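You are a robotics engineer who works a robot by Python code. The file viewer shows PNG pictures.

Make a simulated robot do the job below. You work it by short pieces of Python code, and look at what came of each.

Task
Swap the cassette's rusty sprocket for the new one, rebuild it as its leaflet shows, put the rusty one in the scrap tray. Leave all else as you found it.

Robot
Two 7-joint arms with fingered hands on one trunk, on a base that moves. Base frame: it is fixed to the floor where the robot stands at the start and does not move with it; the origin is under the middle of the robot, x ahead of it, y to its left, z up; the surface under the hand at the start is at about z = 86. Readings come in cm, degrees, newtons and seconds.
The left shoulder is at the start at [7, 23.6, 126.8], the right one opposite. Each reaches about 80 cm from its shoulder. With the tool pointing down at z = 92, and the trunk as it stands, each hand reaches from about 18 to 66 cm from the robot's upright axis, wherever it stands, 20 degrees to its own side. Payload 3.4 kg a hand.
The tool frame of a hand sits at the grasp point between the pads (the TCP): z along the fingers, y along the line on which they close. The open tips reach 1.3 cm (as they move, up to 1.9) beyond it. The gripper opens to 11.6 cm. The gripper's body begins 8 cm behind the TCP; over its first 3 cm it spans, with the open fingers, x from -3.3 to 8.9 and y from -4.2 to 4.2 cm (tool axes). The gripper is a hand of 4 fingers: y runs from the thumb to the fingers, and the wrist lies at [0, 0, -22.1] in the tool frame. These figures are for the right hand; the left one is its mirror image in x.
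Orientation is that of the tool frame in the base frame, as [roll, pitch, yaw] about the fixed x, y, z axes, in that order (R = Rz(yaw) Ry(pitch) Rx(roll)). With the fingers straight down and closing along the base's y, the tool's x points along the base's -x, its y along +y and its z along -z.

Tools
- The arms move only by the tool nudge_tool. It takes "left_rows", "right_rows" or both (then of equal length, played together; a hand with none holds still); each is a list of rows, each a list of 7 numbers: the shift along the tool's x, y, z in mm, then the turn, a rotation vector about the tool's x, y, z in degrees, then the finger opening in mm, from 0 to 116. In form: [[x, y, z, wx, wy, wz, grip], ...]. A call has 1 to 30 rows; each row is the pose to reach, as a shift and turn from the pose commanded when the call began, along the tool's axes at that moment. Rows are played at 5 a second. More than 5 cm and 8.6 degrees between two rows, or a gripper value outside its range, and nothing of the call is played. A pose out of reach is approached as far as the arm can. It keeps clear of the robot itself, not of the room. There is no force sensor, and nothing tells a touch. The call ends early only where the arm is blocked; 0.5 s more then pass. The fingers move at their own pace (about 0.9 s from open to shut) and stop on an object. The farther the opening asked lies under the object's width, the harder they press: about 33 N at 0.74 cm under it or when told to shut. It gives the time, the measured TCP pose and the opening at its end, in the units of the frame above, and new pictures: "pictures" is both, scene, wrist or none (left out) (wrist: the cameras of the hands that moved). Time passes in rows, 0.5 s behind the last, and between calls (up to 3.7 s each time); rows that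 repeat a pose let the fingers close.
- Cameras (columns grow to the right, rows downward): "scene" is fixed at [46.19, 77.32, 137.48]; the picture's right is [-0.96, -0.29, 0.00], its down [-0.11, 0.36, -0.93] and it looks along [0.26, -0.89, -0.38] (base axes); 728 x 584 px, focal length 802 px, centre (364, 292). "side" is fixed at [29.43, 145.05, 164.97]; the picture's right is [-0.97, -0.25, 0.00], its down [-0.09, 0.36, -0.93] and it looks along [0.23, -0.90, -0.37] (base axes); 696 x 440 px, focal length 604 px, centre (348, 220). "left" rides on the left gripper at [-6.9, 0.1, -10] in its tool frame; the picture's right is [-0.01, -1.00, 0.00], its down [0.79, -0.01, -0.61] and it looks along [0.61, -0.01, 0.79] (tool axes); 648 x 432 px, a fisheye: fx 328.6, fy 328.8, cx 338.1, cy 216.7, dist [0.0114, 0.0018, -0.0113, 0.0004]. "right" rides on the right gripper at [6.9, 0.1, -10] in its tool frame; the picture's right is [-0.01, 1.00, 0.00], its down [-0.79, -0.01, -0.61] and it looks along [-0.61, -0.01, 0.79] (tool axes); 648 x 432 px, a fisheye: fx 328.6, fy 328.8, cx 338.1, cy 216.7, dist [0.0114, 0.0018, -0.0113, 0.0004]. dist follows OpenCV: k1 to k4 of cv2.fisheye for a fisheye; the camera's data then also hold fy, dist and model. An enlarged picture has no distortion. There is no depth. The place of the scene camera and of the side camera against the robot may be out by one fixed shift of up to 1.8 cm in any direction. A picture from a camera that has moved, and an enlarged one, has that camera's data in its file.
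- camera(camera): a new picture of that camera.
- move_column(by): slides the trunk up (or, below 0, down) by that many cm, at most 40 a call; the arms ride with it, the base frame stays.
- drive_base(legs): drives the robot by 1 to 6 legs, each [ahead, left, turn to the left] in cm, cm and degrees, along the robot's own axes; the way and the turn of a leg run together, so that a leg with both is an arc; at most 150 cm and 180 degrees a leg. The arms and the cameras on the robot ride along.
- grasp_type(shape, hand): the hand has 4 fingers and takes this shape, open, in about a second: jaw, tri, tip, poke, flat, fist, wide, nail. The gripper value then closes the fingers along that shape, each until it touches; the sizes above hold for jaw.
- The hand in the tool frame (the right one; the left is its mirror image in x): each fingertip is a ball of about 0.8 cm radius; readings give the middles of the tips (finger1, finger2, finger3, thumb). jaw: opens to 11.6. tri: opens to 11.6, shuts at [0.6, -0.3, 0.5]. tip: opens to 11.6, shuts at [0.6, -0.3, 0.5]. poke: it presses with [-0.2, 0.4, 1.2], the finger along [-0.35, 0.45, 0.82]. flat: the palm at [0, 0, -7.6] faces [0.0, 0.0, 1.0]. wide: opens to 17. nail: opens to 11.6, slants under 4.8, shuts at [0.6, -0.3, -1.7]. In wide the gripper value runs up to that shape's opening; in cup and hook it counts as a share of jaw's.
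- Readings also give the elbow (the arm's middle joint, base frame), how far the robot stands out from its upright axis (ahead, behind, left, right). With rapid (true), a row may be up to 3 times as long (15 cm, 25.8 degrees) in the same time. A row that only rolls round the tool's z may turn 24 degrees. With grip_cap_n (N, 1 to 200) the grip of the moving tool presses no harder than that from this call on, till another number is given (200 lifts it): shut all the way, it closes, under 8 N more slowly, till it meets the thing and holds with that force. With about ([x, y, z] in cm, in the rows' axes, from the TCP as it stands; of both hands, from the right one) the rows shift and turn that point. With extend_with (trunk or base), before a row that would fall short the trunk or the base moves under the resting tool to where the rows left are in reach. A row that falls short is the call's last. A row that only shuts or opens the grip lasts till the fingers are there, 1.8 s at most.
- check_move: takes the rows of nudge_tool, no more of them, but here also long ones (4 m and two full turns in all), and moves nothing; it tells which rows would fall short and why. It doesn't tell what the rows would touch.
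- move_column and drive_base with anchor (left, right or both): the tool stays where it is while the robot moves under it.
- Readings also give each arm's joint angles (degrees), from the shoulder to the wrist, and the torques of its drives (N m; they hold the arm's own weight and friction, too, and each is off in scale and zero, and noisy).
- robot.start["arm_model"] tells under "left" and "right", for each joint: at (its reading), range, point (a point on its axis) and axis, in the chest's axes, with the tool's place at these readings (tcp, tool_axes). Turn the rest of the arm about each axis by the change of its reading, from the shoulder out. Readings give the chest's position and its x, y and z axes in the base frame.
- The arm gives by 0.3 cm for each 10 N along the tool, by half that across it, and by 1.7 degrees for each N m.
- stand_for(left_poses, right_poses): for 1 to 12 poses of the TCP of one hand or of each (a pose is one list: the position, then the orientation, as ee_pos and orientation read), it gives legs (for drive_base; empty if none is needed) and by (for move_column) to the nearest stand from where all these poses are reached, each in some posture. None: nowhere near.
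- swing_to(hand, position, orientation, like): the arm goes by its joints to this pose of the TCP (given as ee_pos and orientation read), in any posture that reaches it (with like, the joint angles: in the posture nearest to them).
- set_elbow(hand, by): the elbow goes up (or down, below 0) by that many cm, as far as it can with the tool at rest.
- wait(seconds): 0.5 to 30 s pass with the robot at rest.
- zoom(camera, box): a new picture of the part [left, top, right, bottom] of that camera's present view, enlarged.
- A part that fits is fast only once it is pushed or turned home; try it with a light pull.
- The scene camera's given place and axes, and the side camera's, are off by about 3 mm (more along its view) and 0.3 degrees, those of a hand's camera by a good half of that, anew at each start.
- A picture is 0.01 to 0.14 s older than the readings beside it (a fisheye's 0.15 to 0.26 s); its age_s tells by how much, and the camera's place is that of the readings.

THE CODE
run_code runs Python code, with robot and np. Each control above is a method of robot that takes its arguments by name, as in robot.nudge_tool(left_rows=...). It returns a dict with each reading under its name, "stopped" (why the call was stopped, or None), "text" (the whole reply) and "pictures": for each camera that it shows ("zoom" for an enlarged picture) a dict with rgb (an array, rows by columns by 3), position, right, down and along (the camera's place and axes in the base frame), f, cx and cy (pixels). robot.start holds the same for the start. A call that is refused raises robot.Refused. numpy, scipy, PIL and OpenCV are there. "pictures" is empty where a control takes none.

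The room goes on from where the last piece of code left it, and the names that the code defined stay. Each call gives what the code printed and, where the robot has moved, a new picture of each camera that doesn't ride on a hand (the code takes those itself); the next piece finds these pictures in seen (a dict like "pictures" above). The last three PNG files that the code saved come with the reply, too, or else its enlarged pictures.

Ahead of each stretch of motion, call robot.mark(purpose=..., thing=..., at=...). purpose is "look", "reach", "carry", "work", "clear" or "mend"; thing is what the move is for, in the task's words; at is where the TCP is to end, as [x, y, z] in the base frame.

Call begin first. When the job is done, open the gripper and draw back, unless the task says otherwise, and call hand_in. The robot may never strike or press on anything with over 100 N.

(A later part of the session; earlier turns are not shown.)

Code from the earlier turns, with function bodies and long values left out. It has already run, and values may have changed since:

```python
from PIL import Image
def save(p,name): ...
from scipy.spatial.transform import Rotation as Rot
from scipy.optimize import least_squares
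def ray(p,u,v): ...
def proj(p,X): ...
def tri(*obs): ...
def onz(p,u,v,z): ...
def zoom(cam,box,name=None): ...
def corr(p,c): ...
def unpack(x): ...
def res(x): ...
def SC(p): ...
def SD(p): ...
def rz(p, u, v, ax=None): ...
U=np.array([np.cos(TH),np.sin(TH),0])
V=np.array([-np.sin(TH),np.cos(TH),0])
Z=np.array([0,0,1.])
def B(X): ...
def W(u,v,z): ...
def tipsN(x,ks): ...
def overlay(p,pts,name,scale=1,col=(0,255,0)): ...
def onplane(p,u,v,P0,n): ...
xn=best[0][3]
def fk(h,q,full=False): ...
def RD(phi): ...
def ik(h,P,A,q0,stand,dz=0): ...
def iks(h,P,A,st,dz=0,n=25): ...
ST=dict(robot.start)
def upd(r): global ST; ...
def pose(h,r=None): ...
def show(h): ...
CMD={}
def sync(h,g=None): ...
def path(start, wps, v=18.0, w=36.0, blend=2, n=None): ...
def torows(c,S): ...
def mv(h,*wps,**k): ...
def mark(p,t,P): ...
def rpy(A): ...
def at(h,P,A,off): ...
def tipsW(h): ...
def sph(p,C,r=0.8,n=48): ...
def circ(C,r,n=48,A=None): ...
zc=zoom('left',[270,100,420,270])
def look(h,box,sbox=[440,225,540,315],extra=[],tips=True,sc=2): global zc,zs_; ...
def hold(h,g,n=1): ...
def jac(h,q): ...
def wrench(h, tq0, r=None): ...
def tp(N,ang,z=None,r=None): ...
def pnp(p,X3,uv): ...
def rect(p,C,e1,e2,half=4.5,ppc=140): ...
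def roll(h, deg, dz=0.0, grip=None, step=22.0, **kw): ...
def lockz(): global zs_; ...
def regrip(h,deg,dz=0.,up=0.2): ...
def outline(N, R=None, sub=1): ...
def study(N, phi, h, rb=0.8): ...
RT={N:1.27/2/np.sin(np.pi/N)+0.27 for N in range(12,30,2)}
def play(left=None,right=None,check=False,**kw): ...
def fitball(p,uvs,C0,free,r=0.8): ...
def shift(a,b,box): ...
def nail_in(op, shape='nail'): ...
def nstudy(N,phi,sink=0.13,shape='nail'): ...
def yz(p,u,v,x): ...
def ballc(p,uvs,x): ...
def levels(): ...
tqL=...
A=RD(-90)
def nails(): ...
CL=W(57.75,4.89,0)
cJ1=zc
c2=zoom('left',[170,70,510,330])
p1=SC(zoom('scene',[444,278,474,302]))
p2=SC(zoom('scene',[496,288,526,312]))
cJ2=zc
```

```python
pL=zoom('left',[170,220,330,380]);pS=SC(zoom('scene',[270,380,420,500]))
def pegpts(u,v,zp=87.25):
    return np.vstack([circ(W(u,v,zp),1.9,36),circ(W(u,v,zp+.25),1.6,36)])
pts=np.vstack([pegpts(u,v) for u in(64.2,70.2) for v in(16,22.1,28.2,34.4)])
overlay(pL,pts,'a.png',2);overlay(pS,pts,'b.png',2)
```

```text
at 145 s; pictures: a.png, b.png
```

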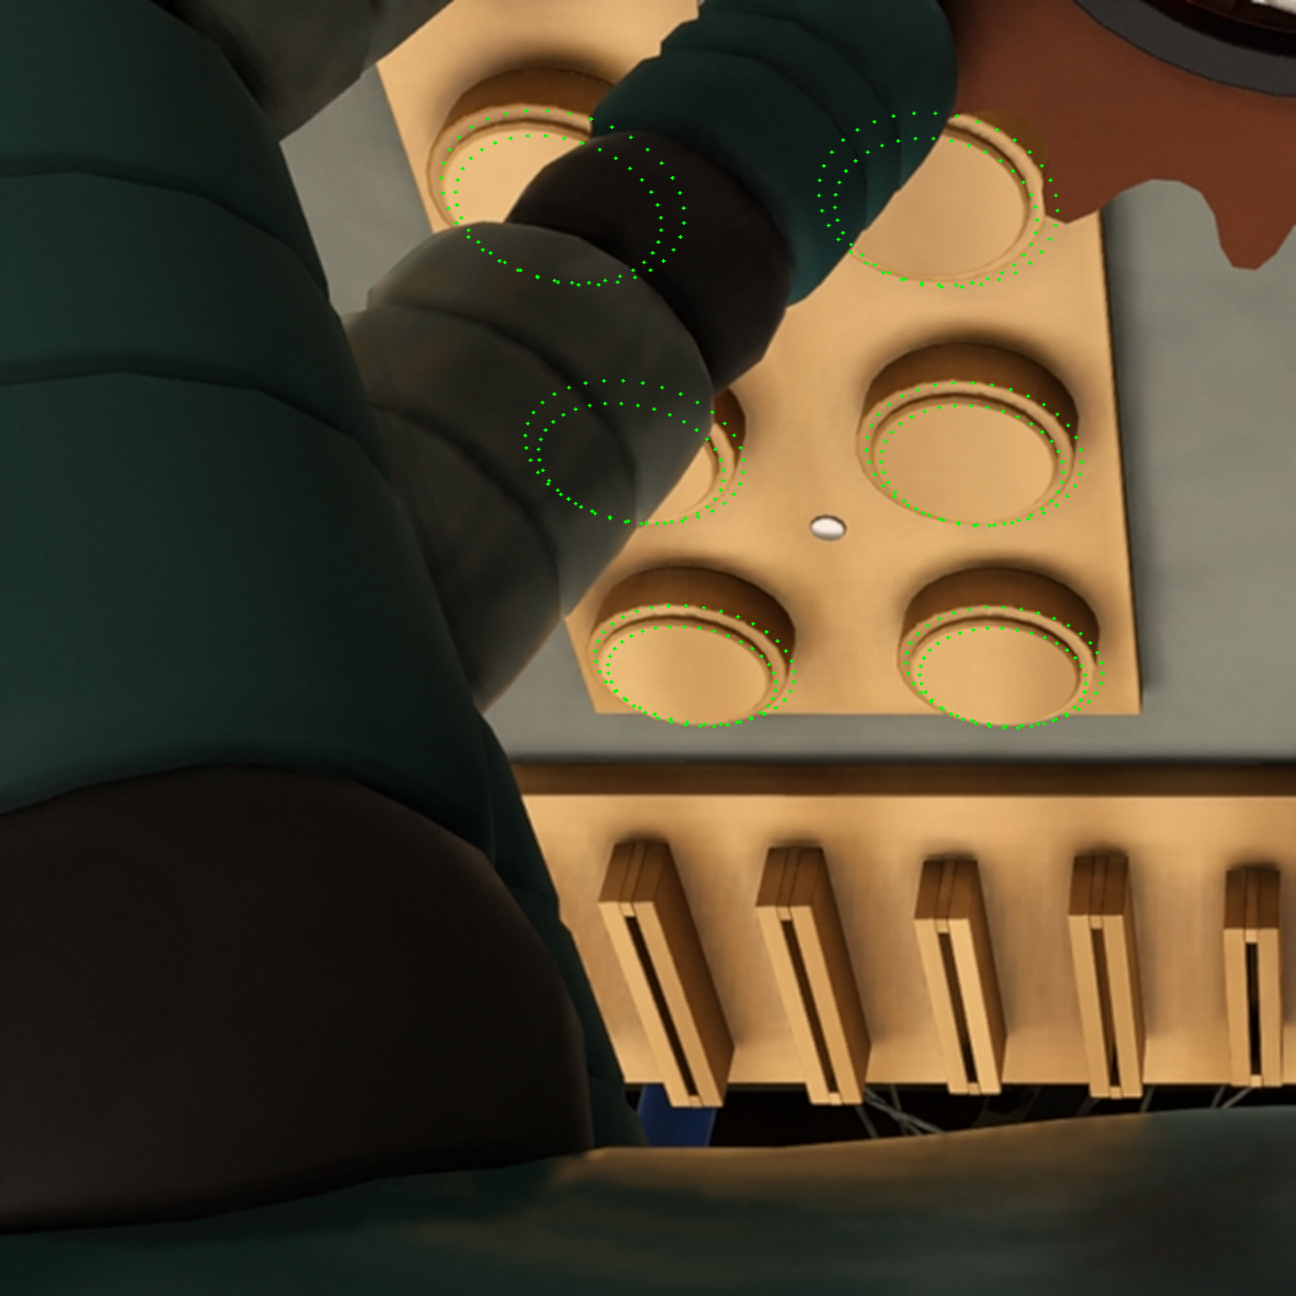

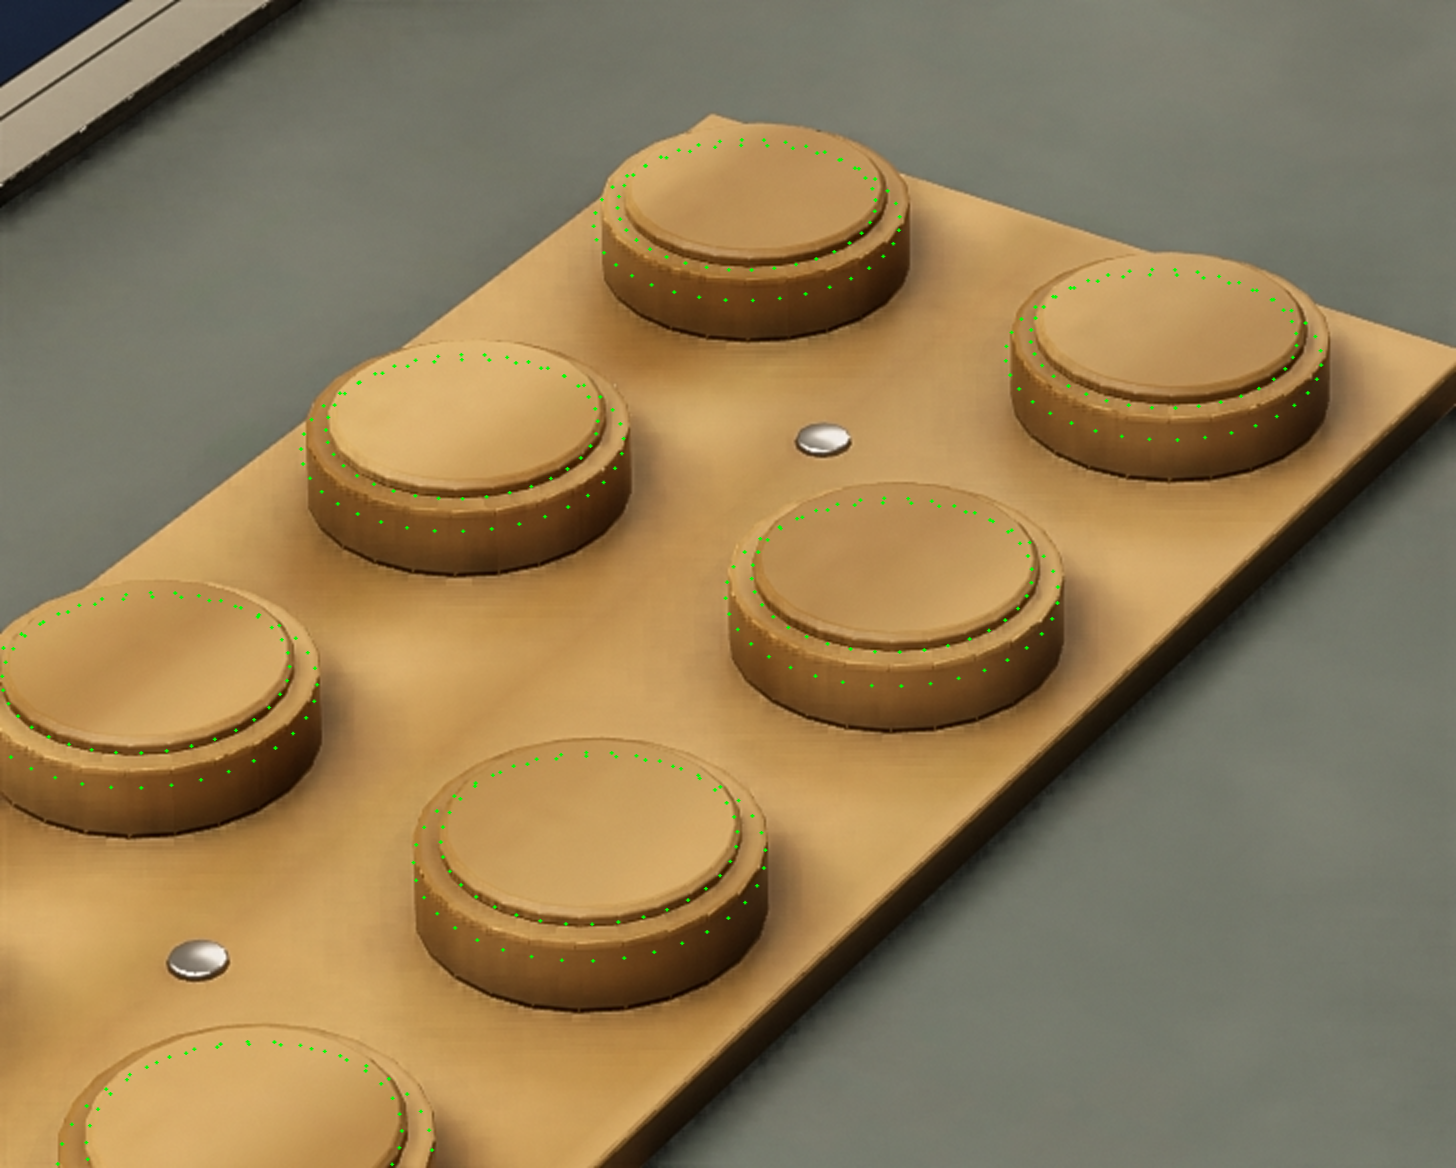

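```python
PEG={(i,j):W(u,v,87.40) for i,u in enumerate((64.2,70.2)) for j,v in enumerate((15.82,21.92,28.02,34.12))}
PA=W(64.2-0.06,28.02+0.02,0)
mark('carry','rusty sprocket',PA+88.74*Z)
rows=mv('left',(CL+105.6*Z,None,0,5.),(W(62.5,21,104.5),None,0,13.),(PA+94*Z,None,0,13.),(PA+89.45*Z,None,0,7.),blend=3)
print(len(rows),play(left=rows,check=True)[:100])
r=play(left=rows)
tqL=np.array(ST['left_joint torques'])
look('left',[220,110,460,300],[270,410,390,505],tips=False,extra=[pegpts(64.2,28.02,87.4)])
```

```text
20 every row is in reach
left fingertips at the last pose, as now bent (base frame): [[71.9, 7.0, 89.0]
left t 149.3 bench [64.151 28.003 89.37 ] rot vs down [ -0.16  -0.   -89.95] grip 4.82 jaw q [72.0, 34.5, -100.8, 95.6, -107.7, 71.0, -114.6] elbow [ 50.  53. 122.]
   tips [[-1.87, 3.19, 0.35], [1.88, 3.16, 0.4], [1.94, -3.16, 0.43], [-1.95, -3.2, 0.37]] tq [10.98, 0.51, 5.32, 0.27, -0.18, -0.24, 0.02]
   err(bench) [ 0.011 -0.037 -0.08 ] [-0.07  0.12  0.05]
at 150 s; pictures: scene, side, z1.png, z2.png
```

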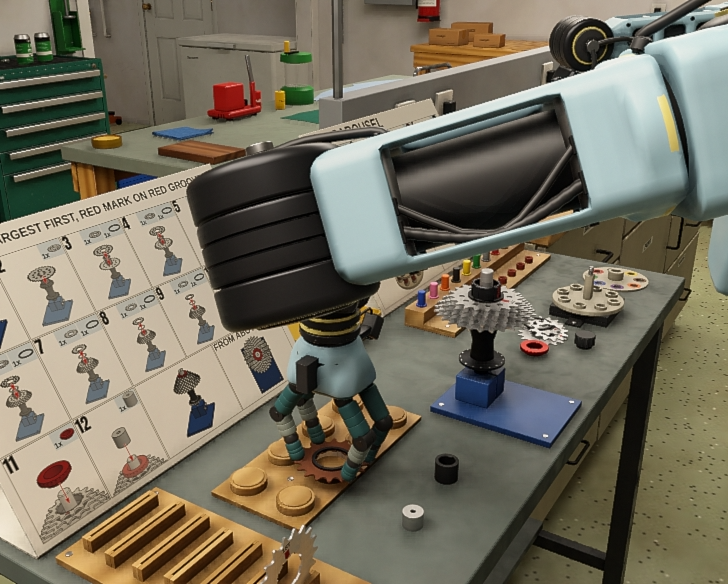

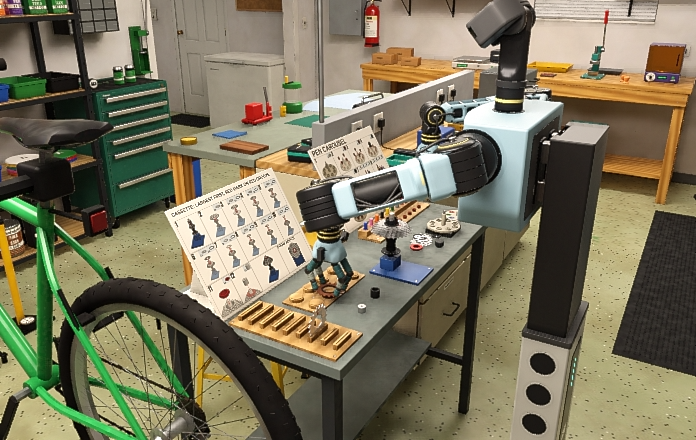

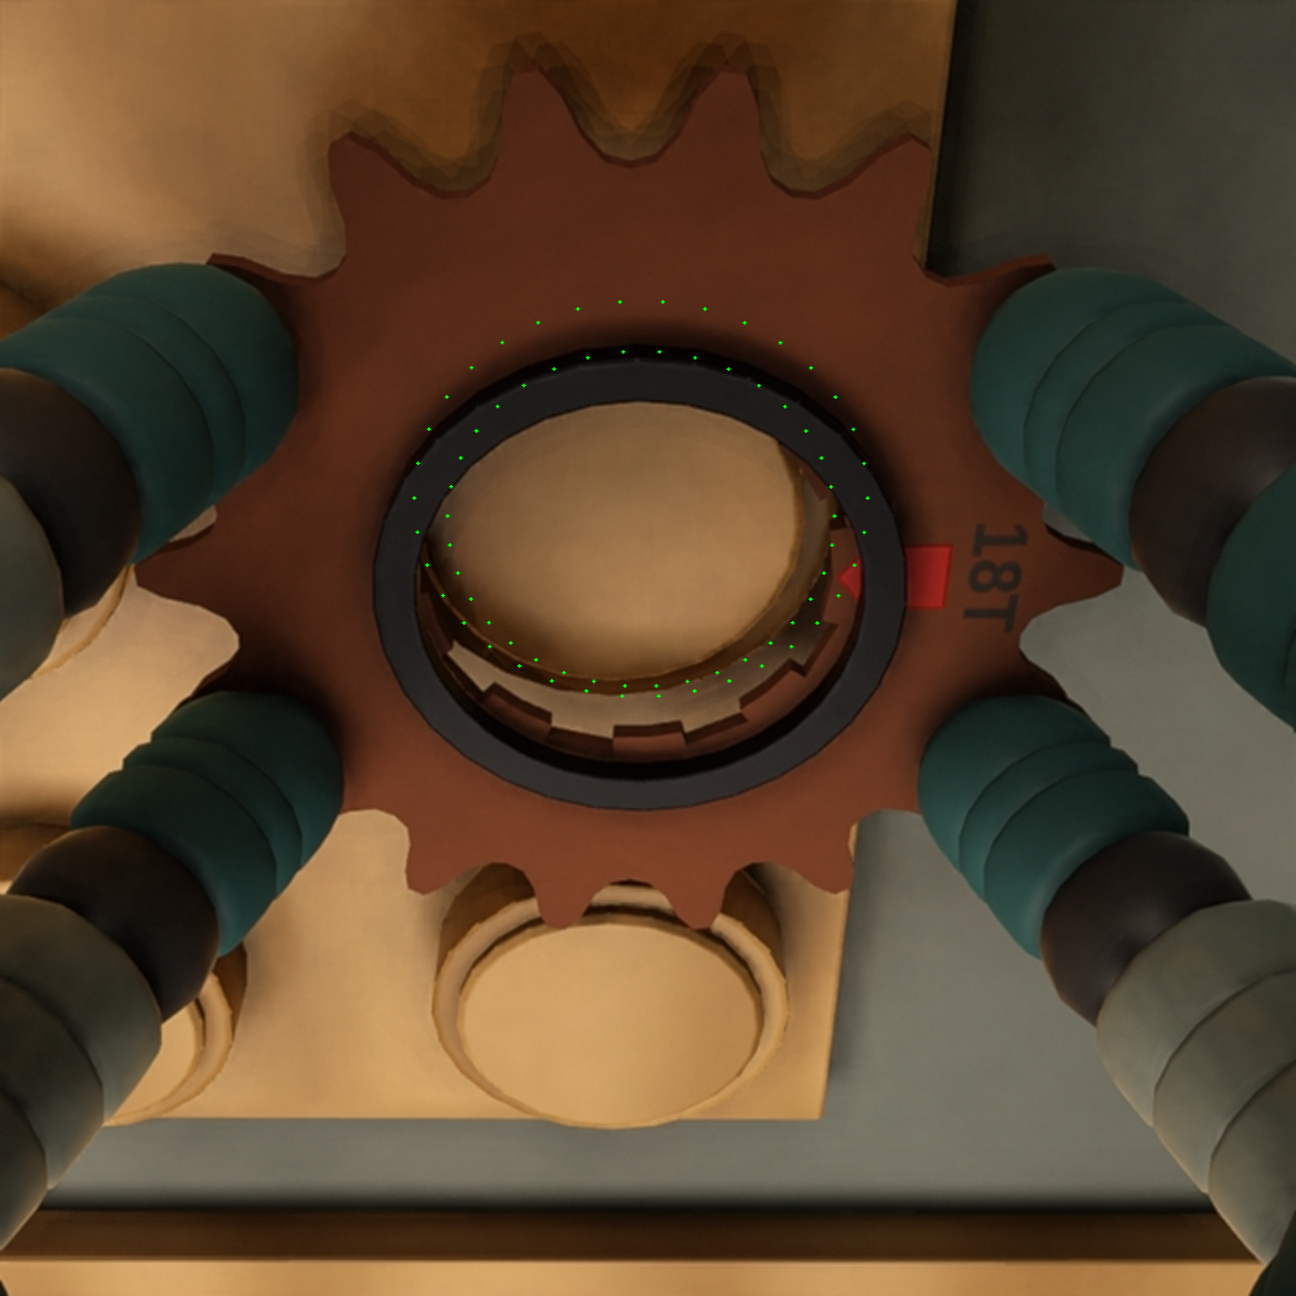

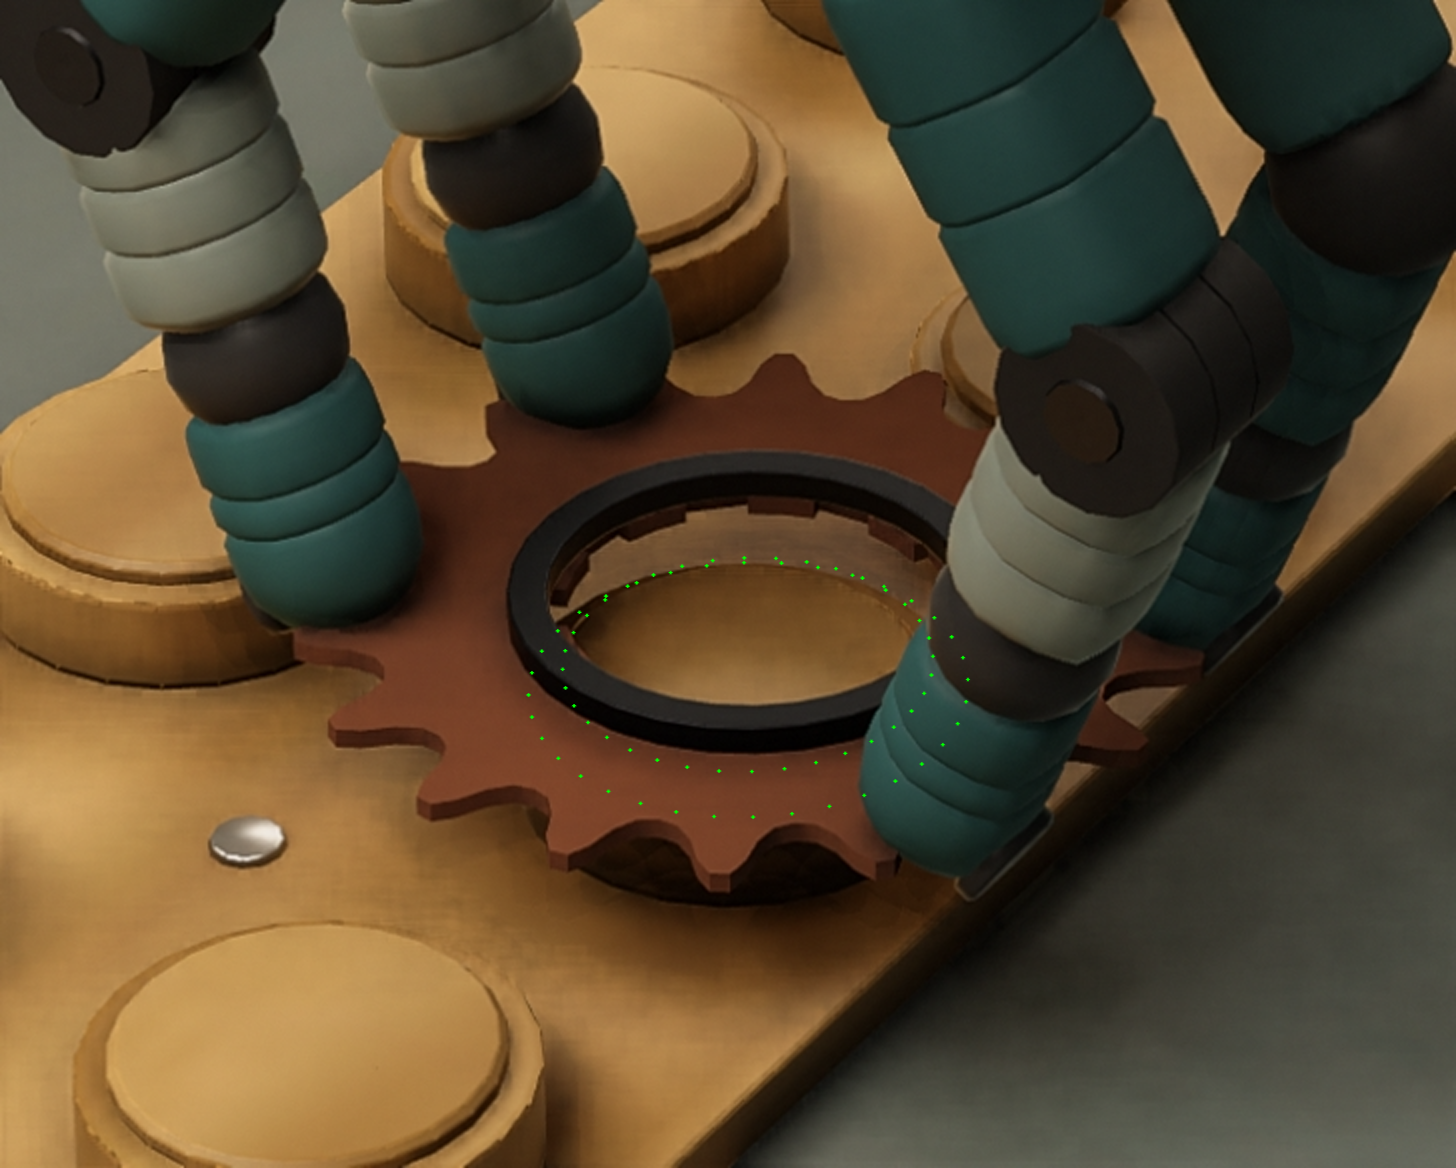

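```python
from scipy.ndimage import map_coordinates, gaussian_filter
BM=np.c_[U,V,Z]
def frame(x):
    # x: u,v,z of top centre, yaw (deg, 0 = mark to -u, + anticlockwise), tilt about u, tilt about v
    return W(*x[:3]),BM@Rot.from_euler('xy',x[4:6],degrees=True).as_matrix()@Rot.from_euler('z',x[3]+180,degrees=True).as_matrix()
def sil(o,C,Am,cam,th,inner=False):
    # silhouette points of a plate with outline o (anticlockwise); top edge, or bottom edge where the side shows
    t=np.roll(o,-1,0)-o;m=o+t/2;t=t/np.linalg.norm(t,axis=1)[:,None];n=np.c_[t[:,1],-t[:,0]]*(-1 if inner else 1)
    X=C+m@Am[:,:2].T;N=n@Am[:,:2].T;T=t@Am[:,:2].T
    side=np.sum(N*(np.array(cam['position'])-X),1)>0
    return X-np.outer(side,Am[:,2])*th,T
def ring(r,n=90):
    a=np.linspace(0,2*np.pi,n,endpoint=False);return r*np.c_[np.cos(a),np.sin(a)]
def find(p,X,T,w,sg=1.0,thr=4.):
    if p.get('_sg')!=sg: p['_im']=gaussian_filter(p['rgb'].astype(np.float32),(sg,sg,0));p['_sg']=sg
    q=proj(p,X);d=proj(p,X+T*0.01)-q;d/=np.linalg.norm(d,axis=1)[:,None]+1e-9;n=np.c_[d[:,1],-d[:,0]]
    s=np.arange(-w,w+.01,.25);Q=q[:,None]+s[None,:,None]*n[:,None]-0.5
    pr=np.stack([map_coordinates(p['_im'][...,c],[Q[...,1],Q[...,0]],order=1,mode='nearest') for c in range(3)],-1)
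    g=np.linalg.norm(pr[:,4:]-pr[:,:-4],axis=2)/np.sqrt(3);ss=s[2:-2]
    k=np.argmax(g*np.exp(-(ss/(1.5*w))**2),1);gm=g[np.arange(len(k)),k];ok=(gm>thr)&(k>0)&(k<len(ss)-1)
    h_,w_=p['rgb'].shape[:2];ok&=(q[:,0]>w)&(q[:,0]<w_-w)&(q[:,1]>w)&(q[:,1]<h_-w)
    return q+ss[k][:,None]*n,n,ok
def efit(items,x0,free,ws=(8,5,3,2.5),prior=None,thr=4.):
    # items(x) -> list of (cam,X,T,mask)
    x=np.array(x0,float);free=list(free)
    for w in ws:
        F=[];
        for p,X,T,m in items(x):
            q,n,ok=find(p,X,T,w,thr=thr);F.append((q,n,ok&m))
        def f(y):
            z=x.copy();z[free]=y
            o=[np.sum((proj(p,X)-q)*n,1)[ok] for (p,X,T,m),(q,n,ok) in zip(items(z),F)]
            if prior is not None: o.append((z-np.array(x0,float))[free]/np.array(prior)[free])
            return np.concatenate(o)
        s=least_squares(f,x[free],loss='cauchy',f_scale=max(.6,w/4),diff_step=None,x_scale='jac');x[free]=s.x
    res=np.abs(s.fun);return x,(len(res),round(float(np.mean(res<1)),2),round(float(np.median(res)),2))
def hide(p,X,h=None,r=1.0):
    # mask out what the fingers of hand h may cover
    if h is None: return np.ones(len(X),bool)
    P_,A_=pose(h);o=np.array(p['position']);m=np.ones(len(X),bool);d=X-o;L=np.linalg.norm(d,axis=1);d=d/L[:,None]
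    for t in np.array(ST[h+'_fingertips']):
        k=np.array([t[0],np.sign(t[1])*(abs(t[1])*0.55+3.6),-3.6])
        for f_ in np.linspace(-.04,1.2,10):
            c=P_+A_@(t+(k-t)*f_)-o;al=d@c;m&=~((np.linalg.norm(np.cross(d,c),axis=1)<r+.3*max(f_,0))&(al<L+1))
    return m
OL={N:outline(N,R=RT.get(N,4.33+(N-20)*.2025),sub=2) for N in(12,14,16,18,20,22,24,26,28)}
def spr(N,cams,h=None,th=.18):
    def it(x):
        C,Am=frame(x);out=[]
        for p in cams:
            X,T=sil(OL[N],C,Am,p,th);out.append((p,X,T,hide(p,X,h)))
        return out
    return it
def draw(items,x,names):
    for (p,X,T,m),nm in zip(items(x),names):
        if nm: overlay(p,X[m],nm,2)
pl,ps=zc,zs_
x0=[64.15,28.0,88.29,0,0,0]
for cams in([pl],[ps],[pl,ps]):
    x,q=efit(spr(18,cams,'left'),x0,range(6) if len(cams)>1 or cams[0] is pl else (0,1,3));print(x.round(3),q)
draw(spr(18,[pl,ps],'left'),x,['a.png','b.png'])
```

```text
[64.259 28.074 88.286  0.027  0.705 -1.015] (135, 0.84, 0.43)
[64.134 28.004 88.29   0.016  0.     0.   ] (126, 0.63, 0.78)
[64.208 28.04  88.294 -0.911  0.614  0.316] (180, 0.64, 0.75)
at 150 s; pictures: a.png, b.png
```

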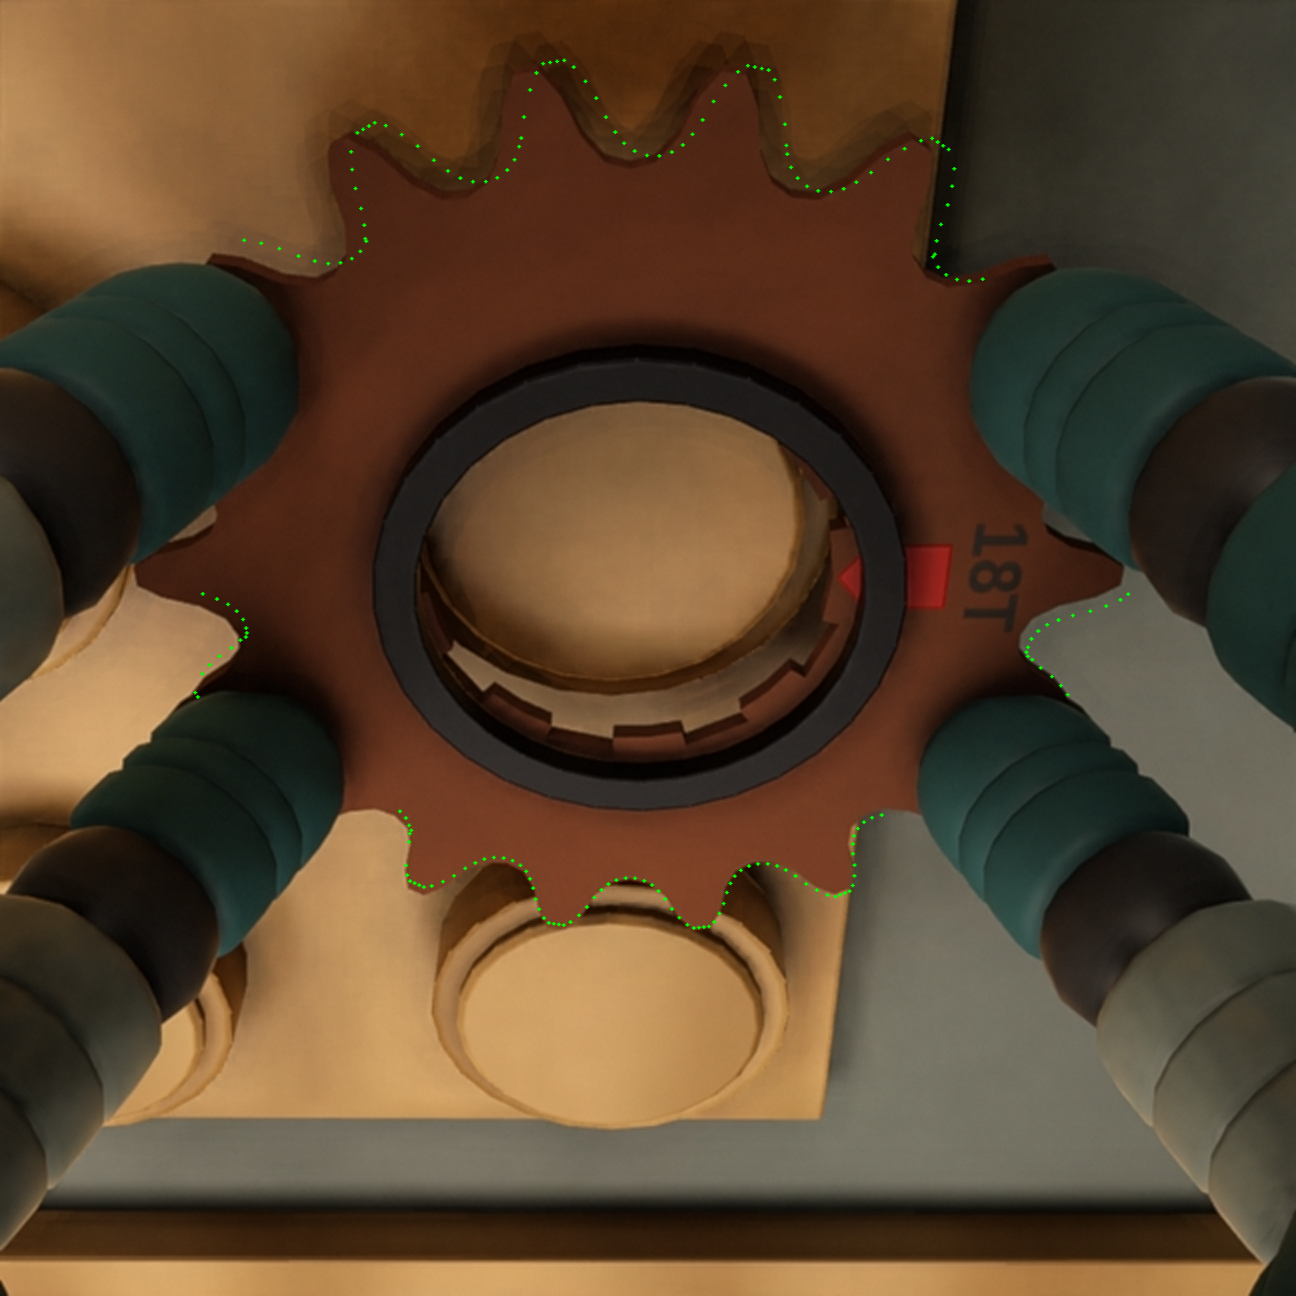

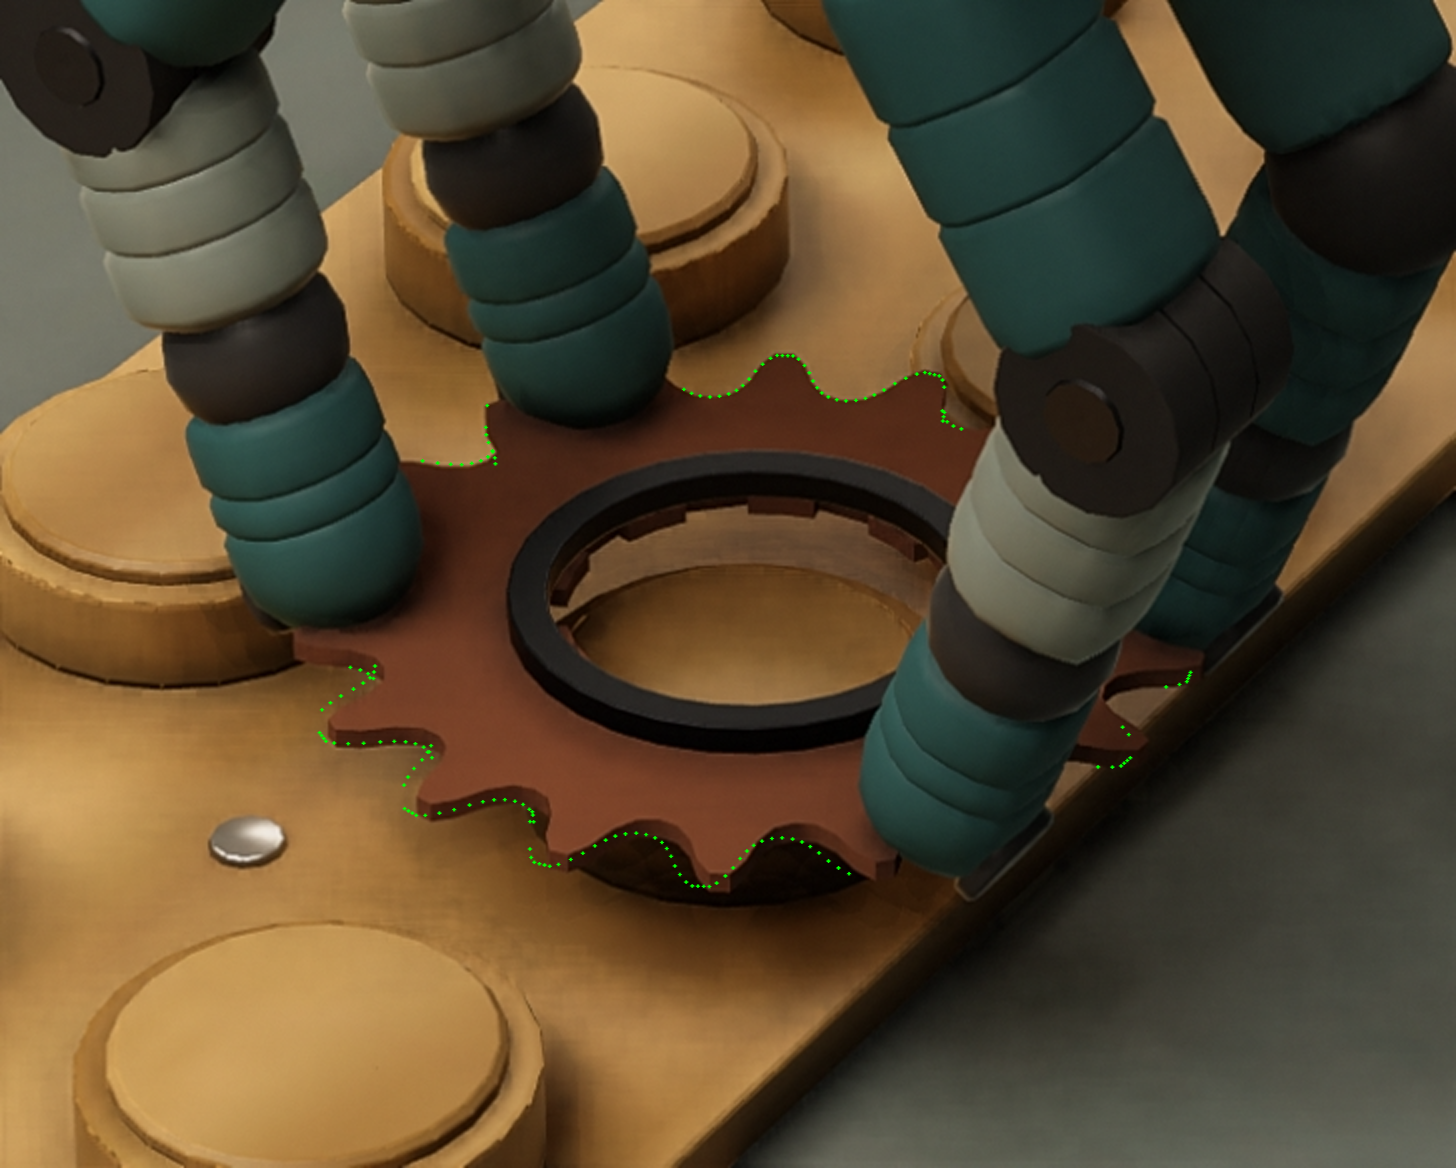

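```python
PA=PA+0.19*U-0.12*V
mark('carry','rusty sprocket',PA+88.62*Z)
r=play(left=[[PA+z*Z,A,0] for z in(89.25,88.95,88.75,88.62)])
print(wrench('left',tqL))
look('left',[220,110,460,300],[270,415,390,510],tips=False)
x,q=efit(spr(18,[zs_],'left'),[64.25,27.95,87.58,0,0,0],(0,1,3));print(x.round(3),q)
print(xn,tipsN if len(tipsN)<5 else len(tipsN))
sN=SC(zoom('scene',[255,515,335,580]));dN=SD(zoom('side',[296,296,342,344],'a.png'))
```

```text
left t 151.0 bench [64.241 27.83  88.76 ] rot vs down [ -0.16   0.   -90.05] grip 4.81 jaw q [71.4, 33.6, -100.9, 94.0, -107.8, 70.3, -115.3] elbow [ 49.  52. 122.]
   tips [[-1.97, 3.12, 0.4], [1.88, 3.16, 0.4], [1.94, -3.16, 0.43], [-1.95, -3.2, 0.37]] tq [9.92, 0.45, 4.57, -0.8, -0.21, -0.33, -0.03]
   err(bench) [-0.089 -0.09   0.14 ] [-0.07  0.12 -0.05]
[ 1.56 -0.24 -3.98 -0.01  0.21 -0.04]
[64.395 27.846 87.58   0.6    0.     0.   ] (76, 0.63, 0.68)
Traceback (most recent call last):
  File "code88", line 8, in <module>
    print(xn,tipsN if len(tipsN)<5 else len(tipsN))
                      ~~~^^^^^^^
TypeError: object of type 'function' has no len()
at 151 s; pictures: scene, side, z1.png, z2.png
```

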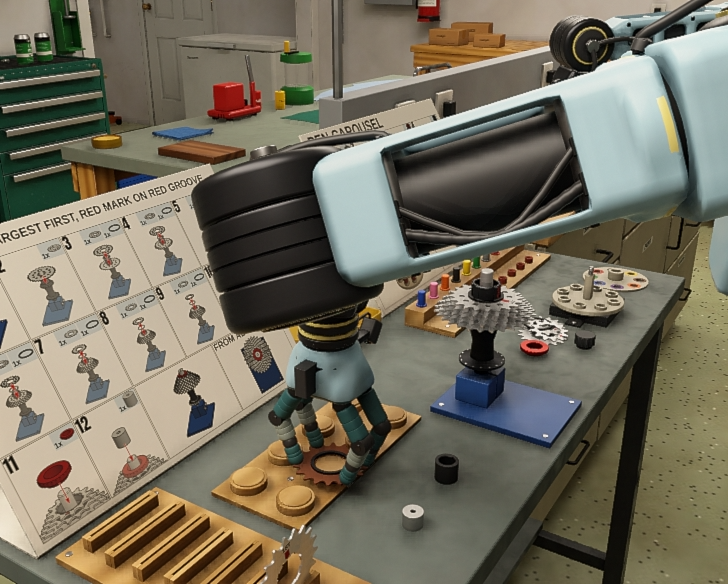

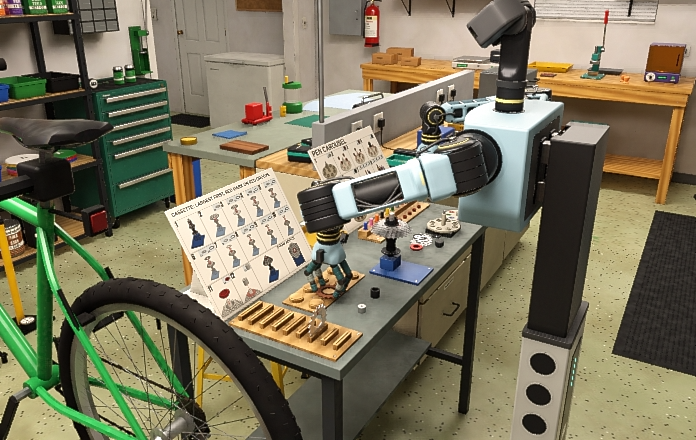

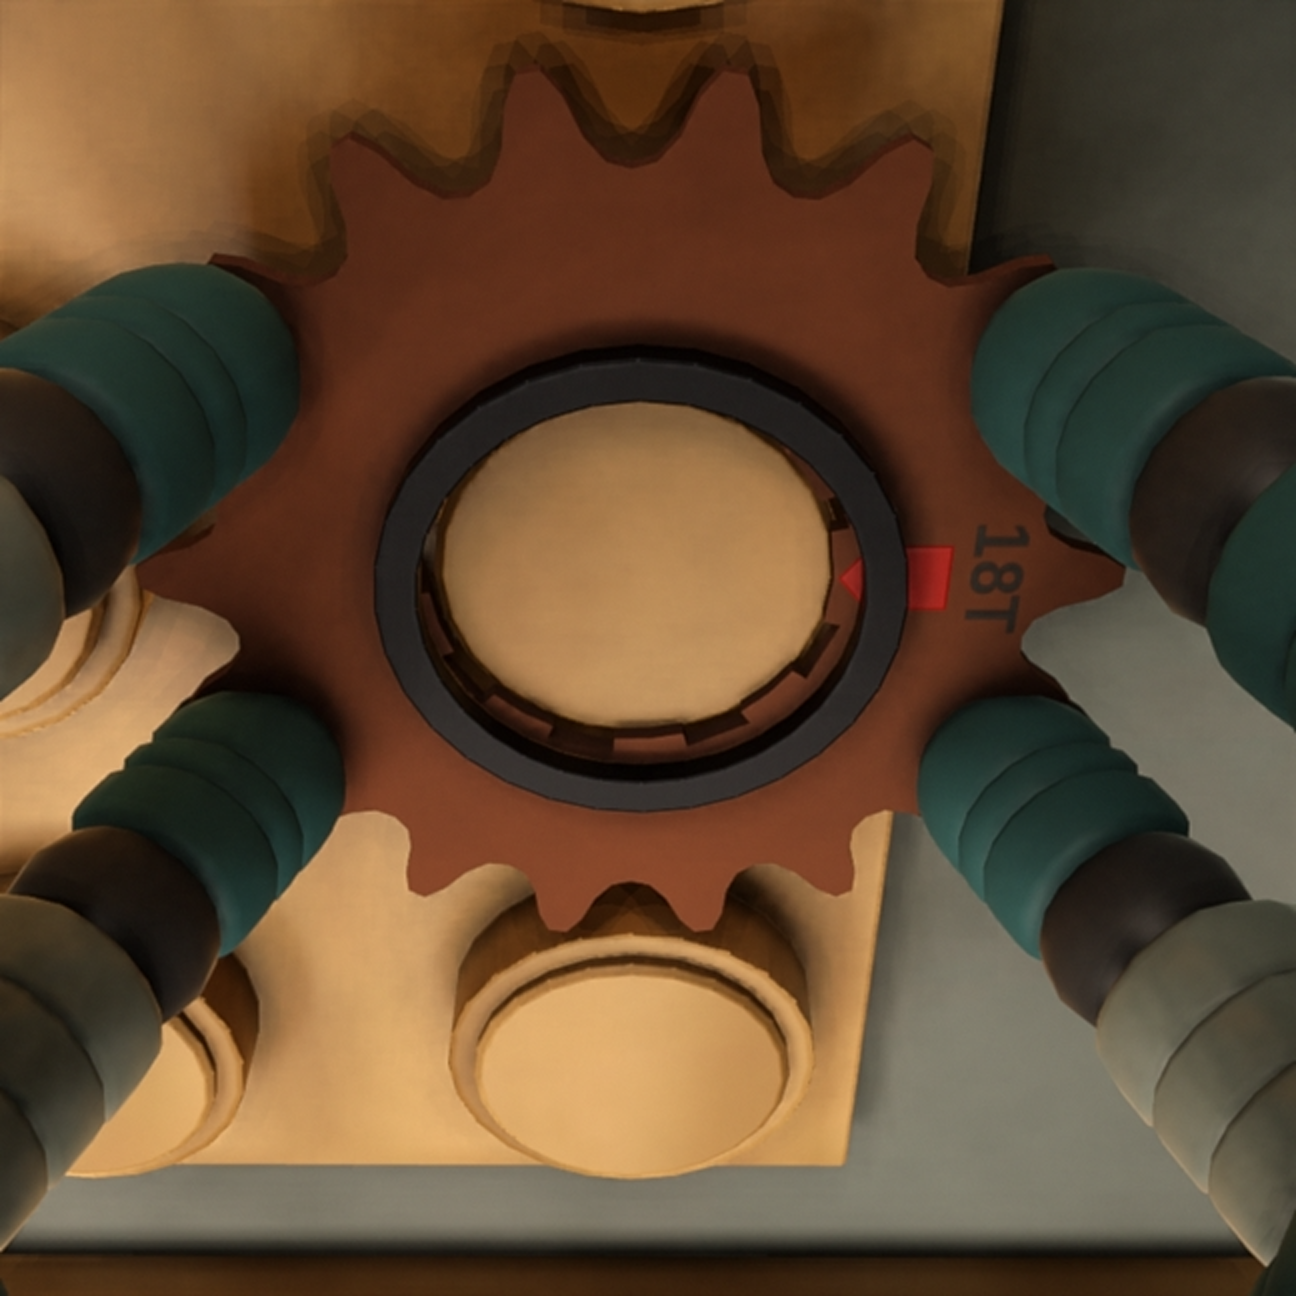

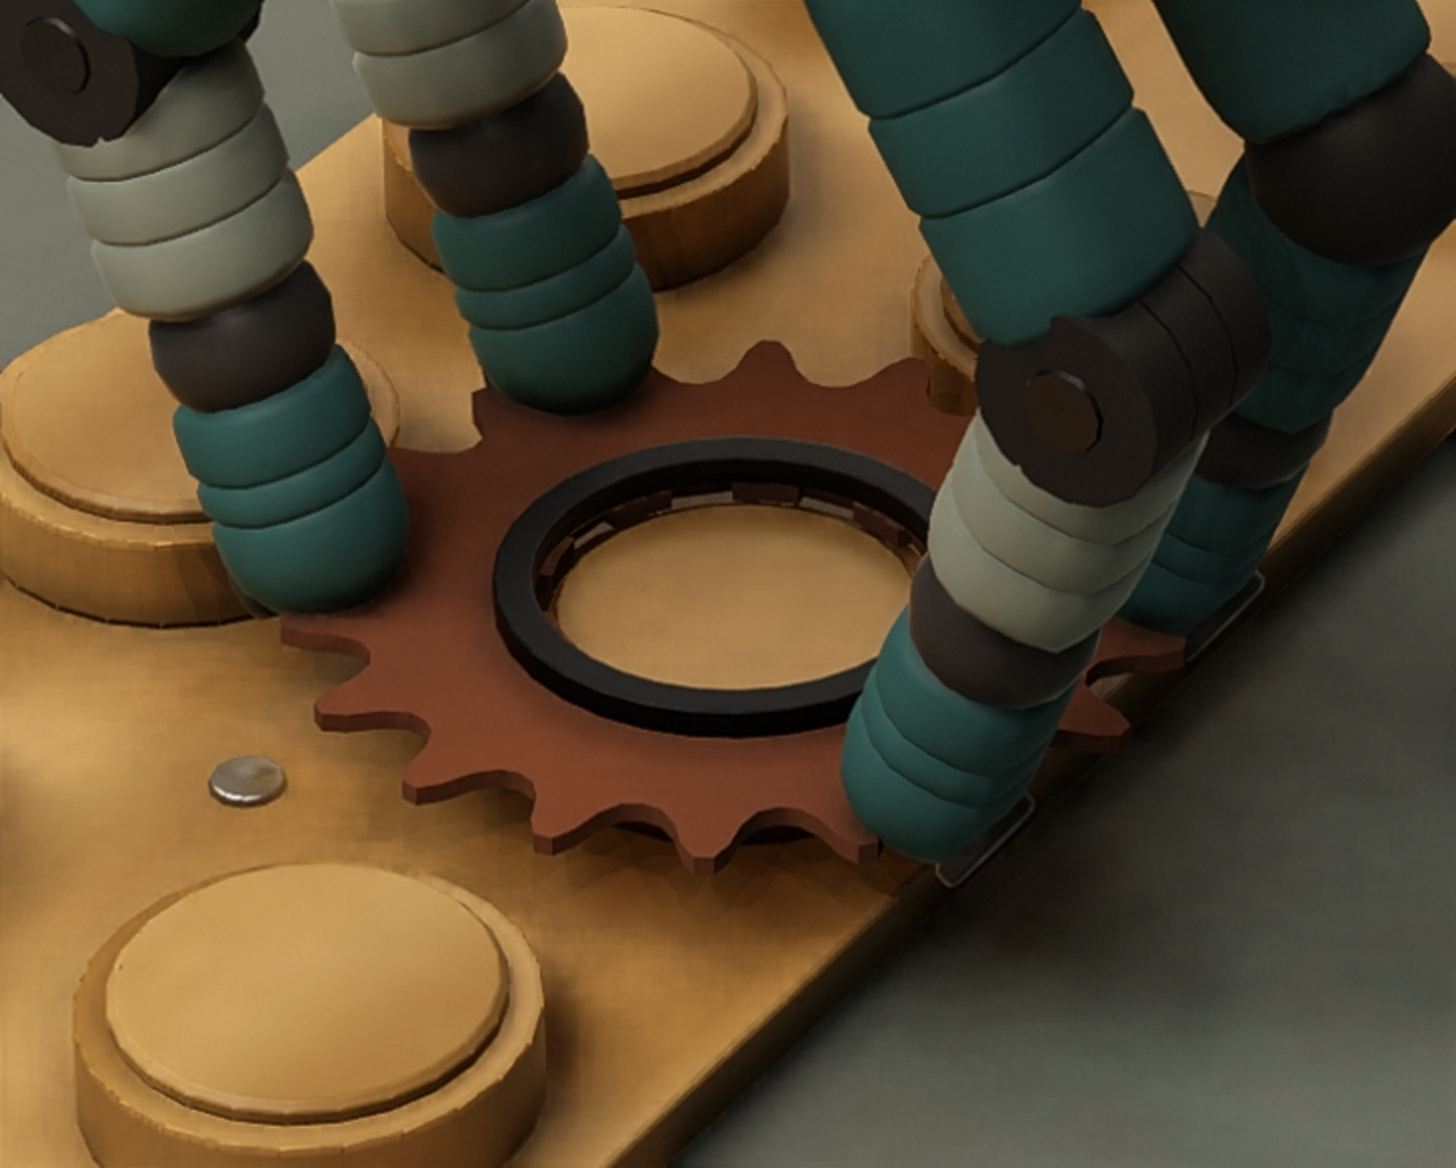

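```python
r=play(left=[[PA+dv*V+z*Z,A,0] for dv,z in[(0.05,88.76),(0.12,88.76),(0.12,88.66),(0.12,88.56)]])
PA=PA+0.12*V
print(wrench('left',tqL))
look('left',[220,110,460,300],[270,415,390,510],tips=False)
x,q=efit(spr(18,[zs_],'left'),[64.25,27.95,87.58,0,0,0],(0,1,3));print(x.round(3),q)
print(xn)
sN=SC(zoom('scene',[255,515,335,580],'a.png'))
```

```text
left t 154.3 bench [64.498 27.839 88.78 ] rot vs down [ -0.16  -0.   -89.95] grip 4.81 jaw q [71.4, 33.8, -101.0, 94.1, -107.9, 70.2, -115.3] elbow [ 49.  53. 122.]
   tips [[-1.97, 3.12, 0.4], [1.88, 3.16, 0.4], [1.94, -3.16, 0.43], [-1.95, -3.2, 0.37]] tq [10.08, 0.99, 5.01, -0.97, -0.34, -0.1, -0.08]
   err(bench) [ 0.168 -0.201  0.22 ] [-0.07  0.12  0.05]
[ 1.6   0.91 -2.71 -0.03  0.22 -0.08]
[64.401 27.896 87.58   0.408  0.     0.   ] (122, 0.75, 0.57)
[56.115 45.847 90.513  0.001 -0.017 -0.137  3.889]
at 157 s; pictures: scene, side, z1.png, z2.png, a.png
```

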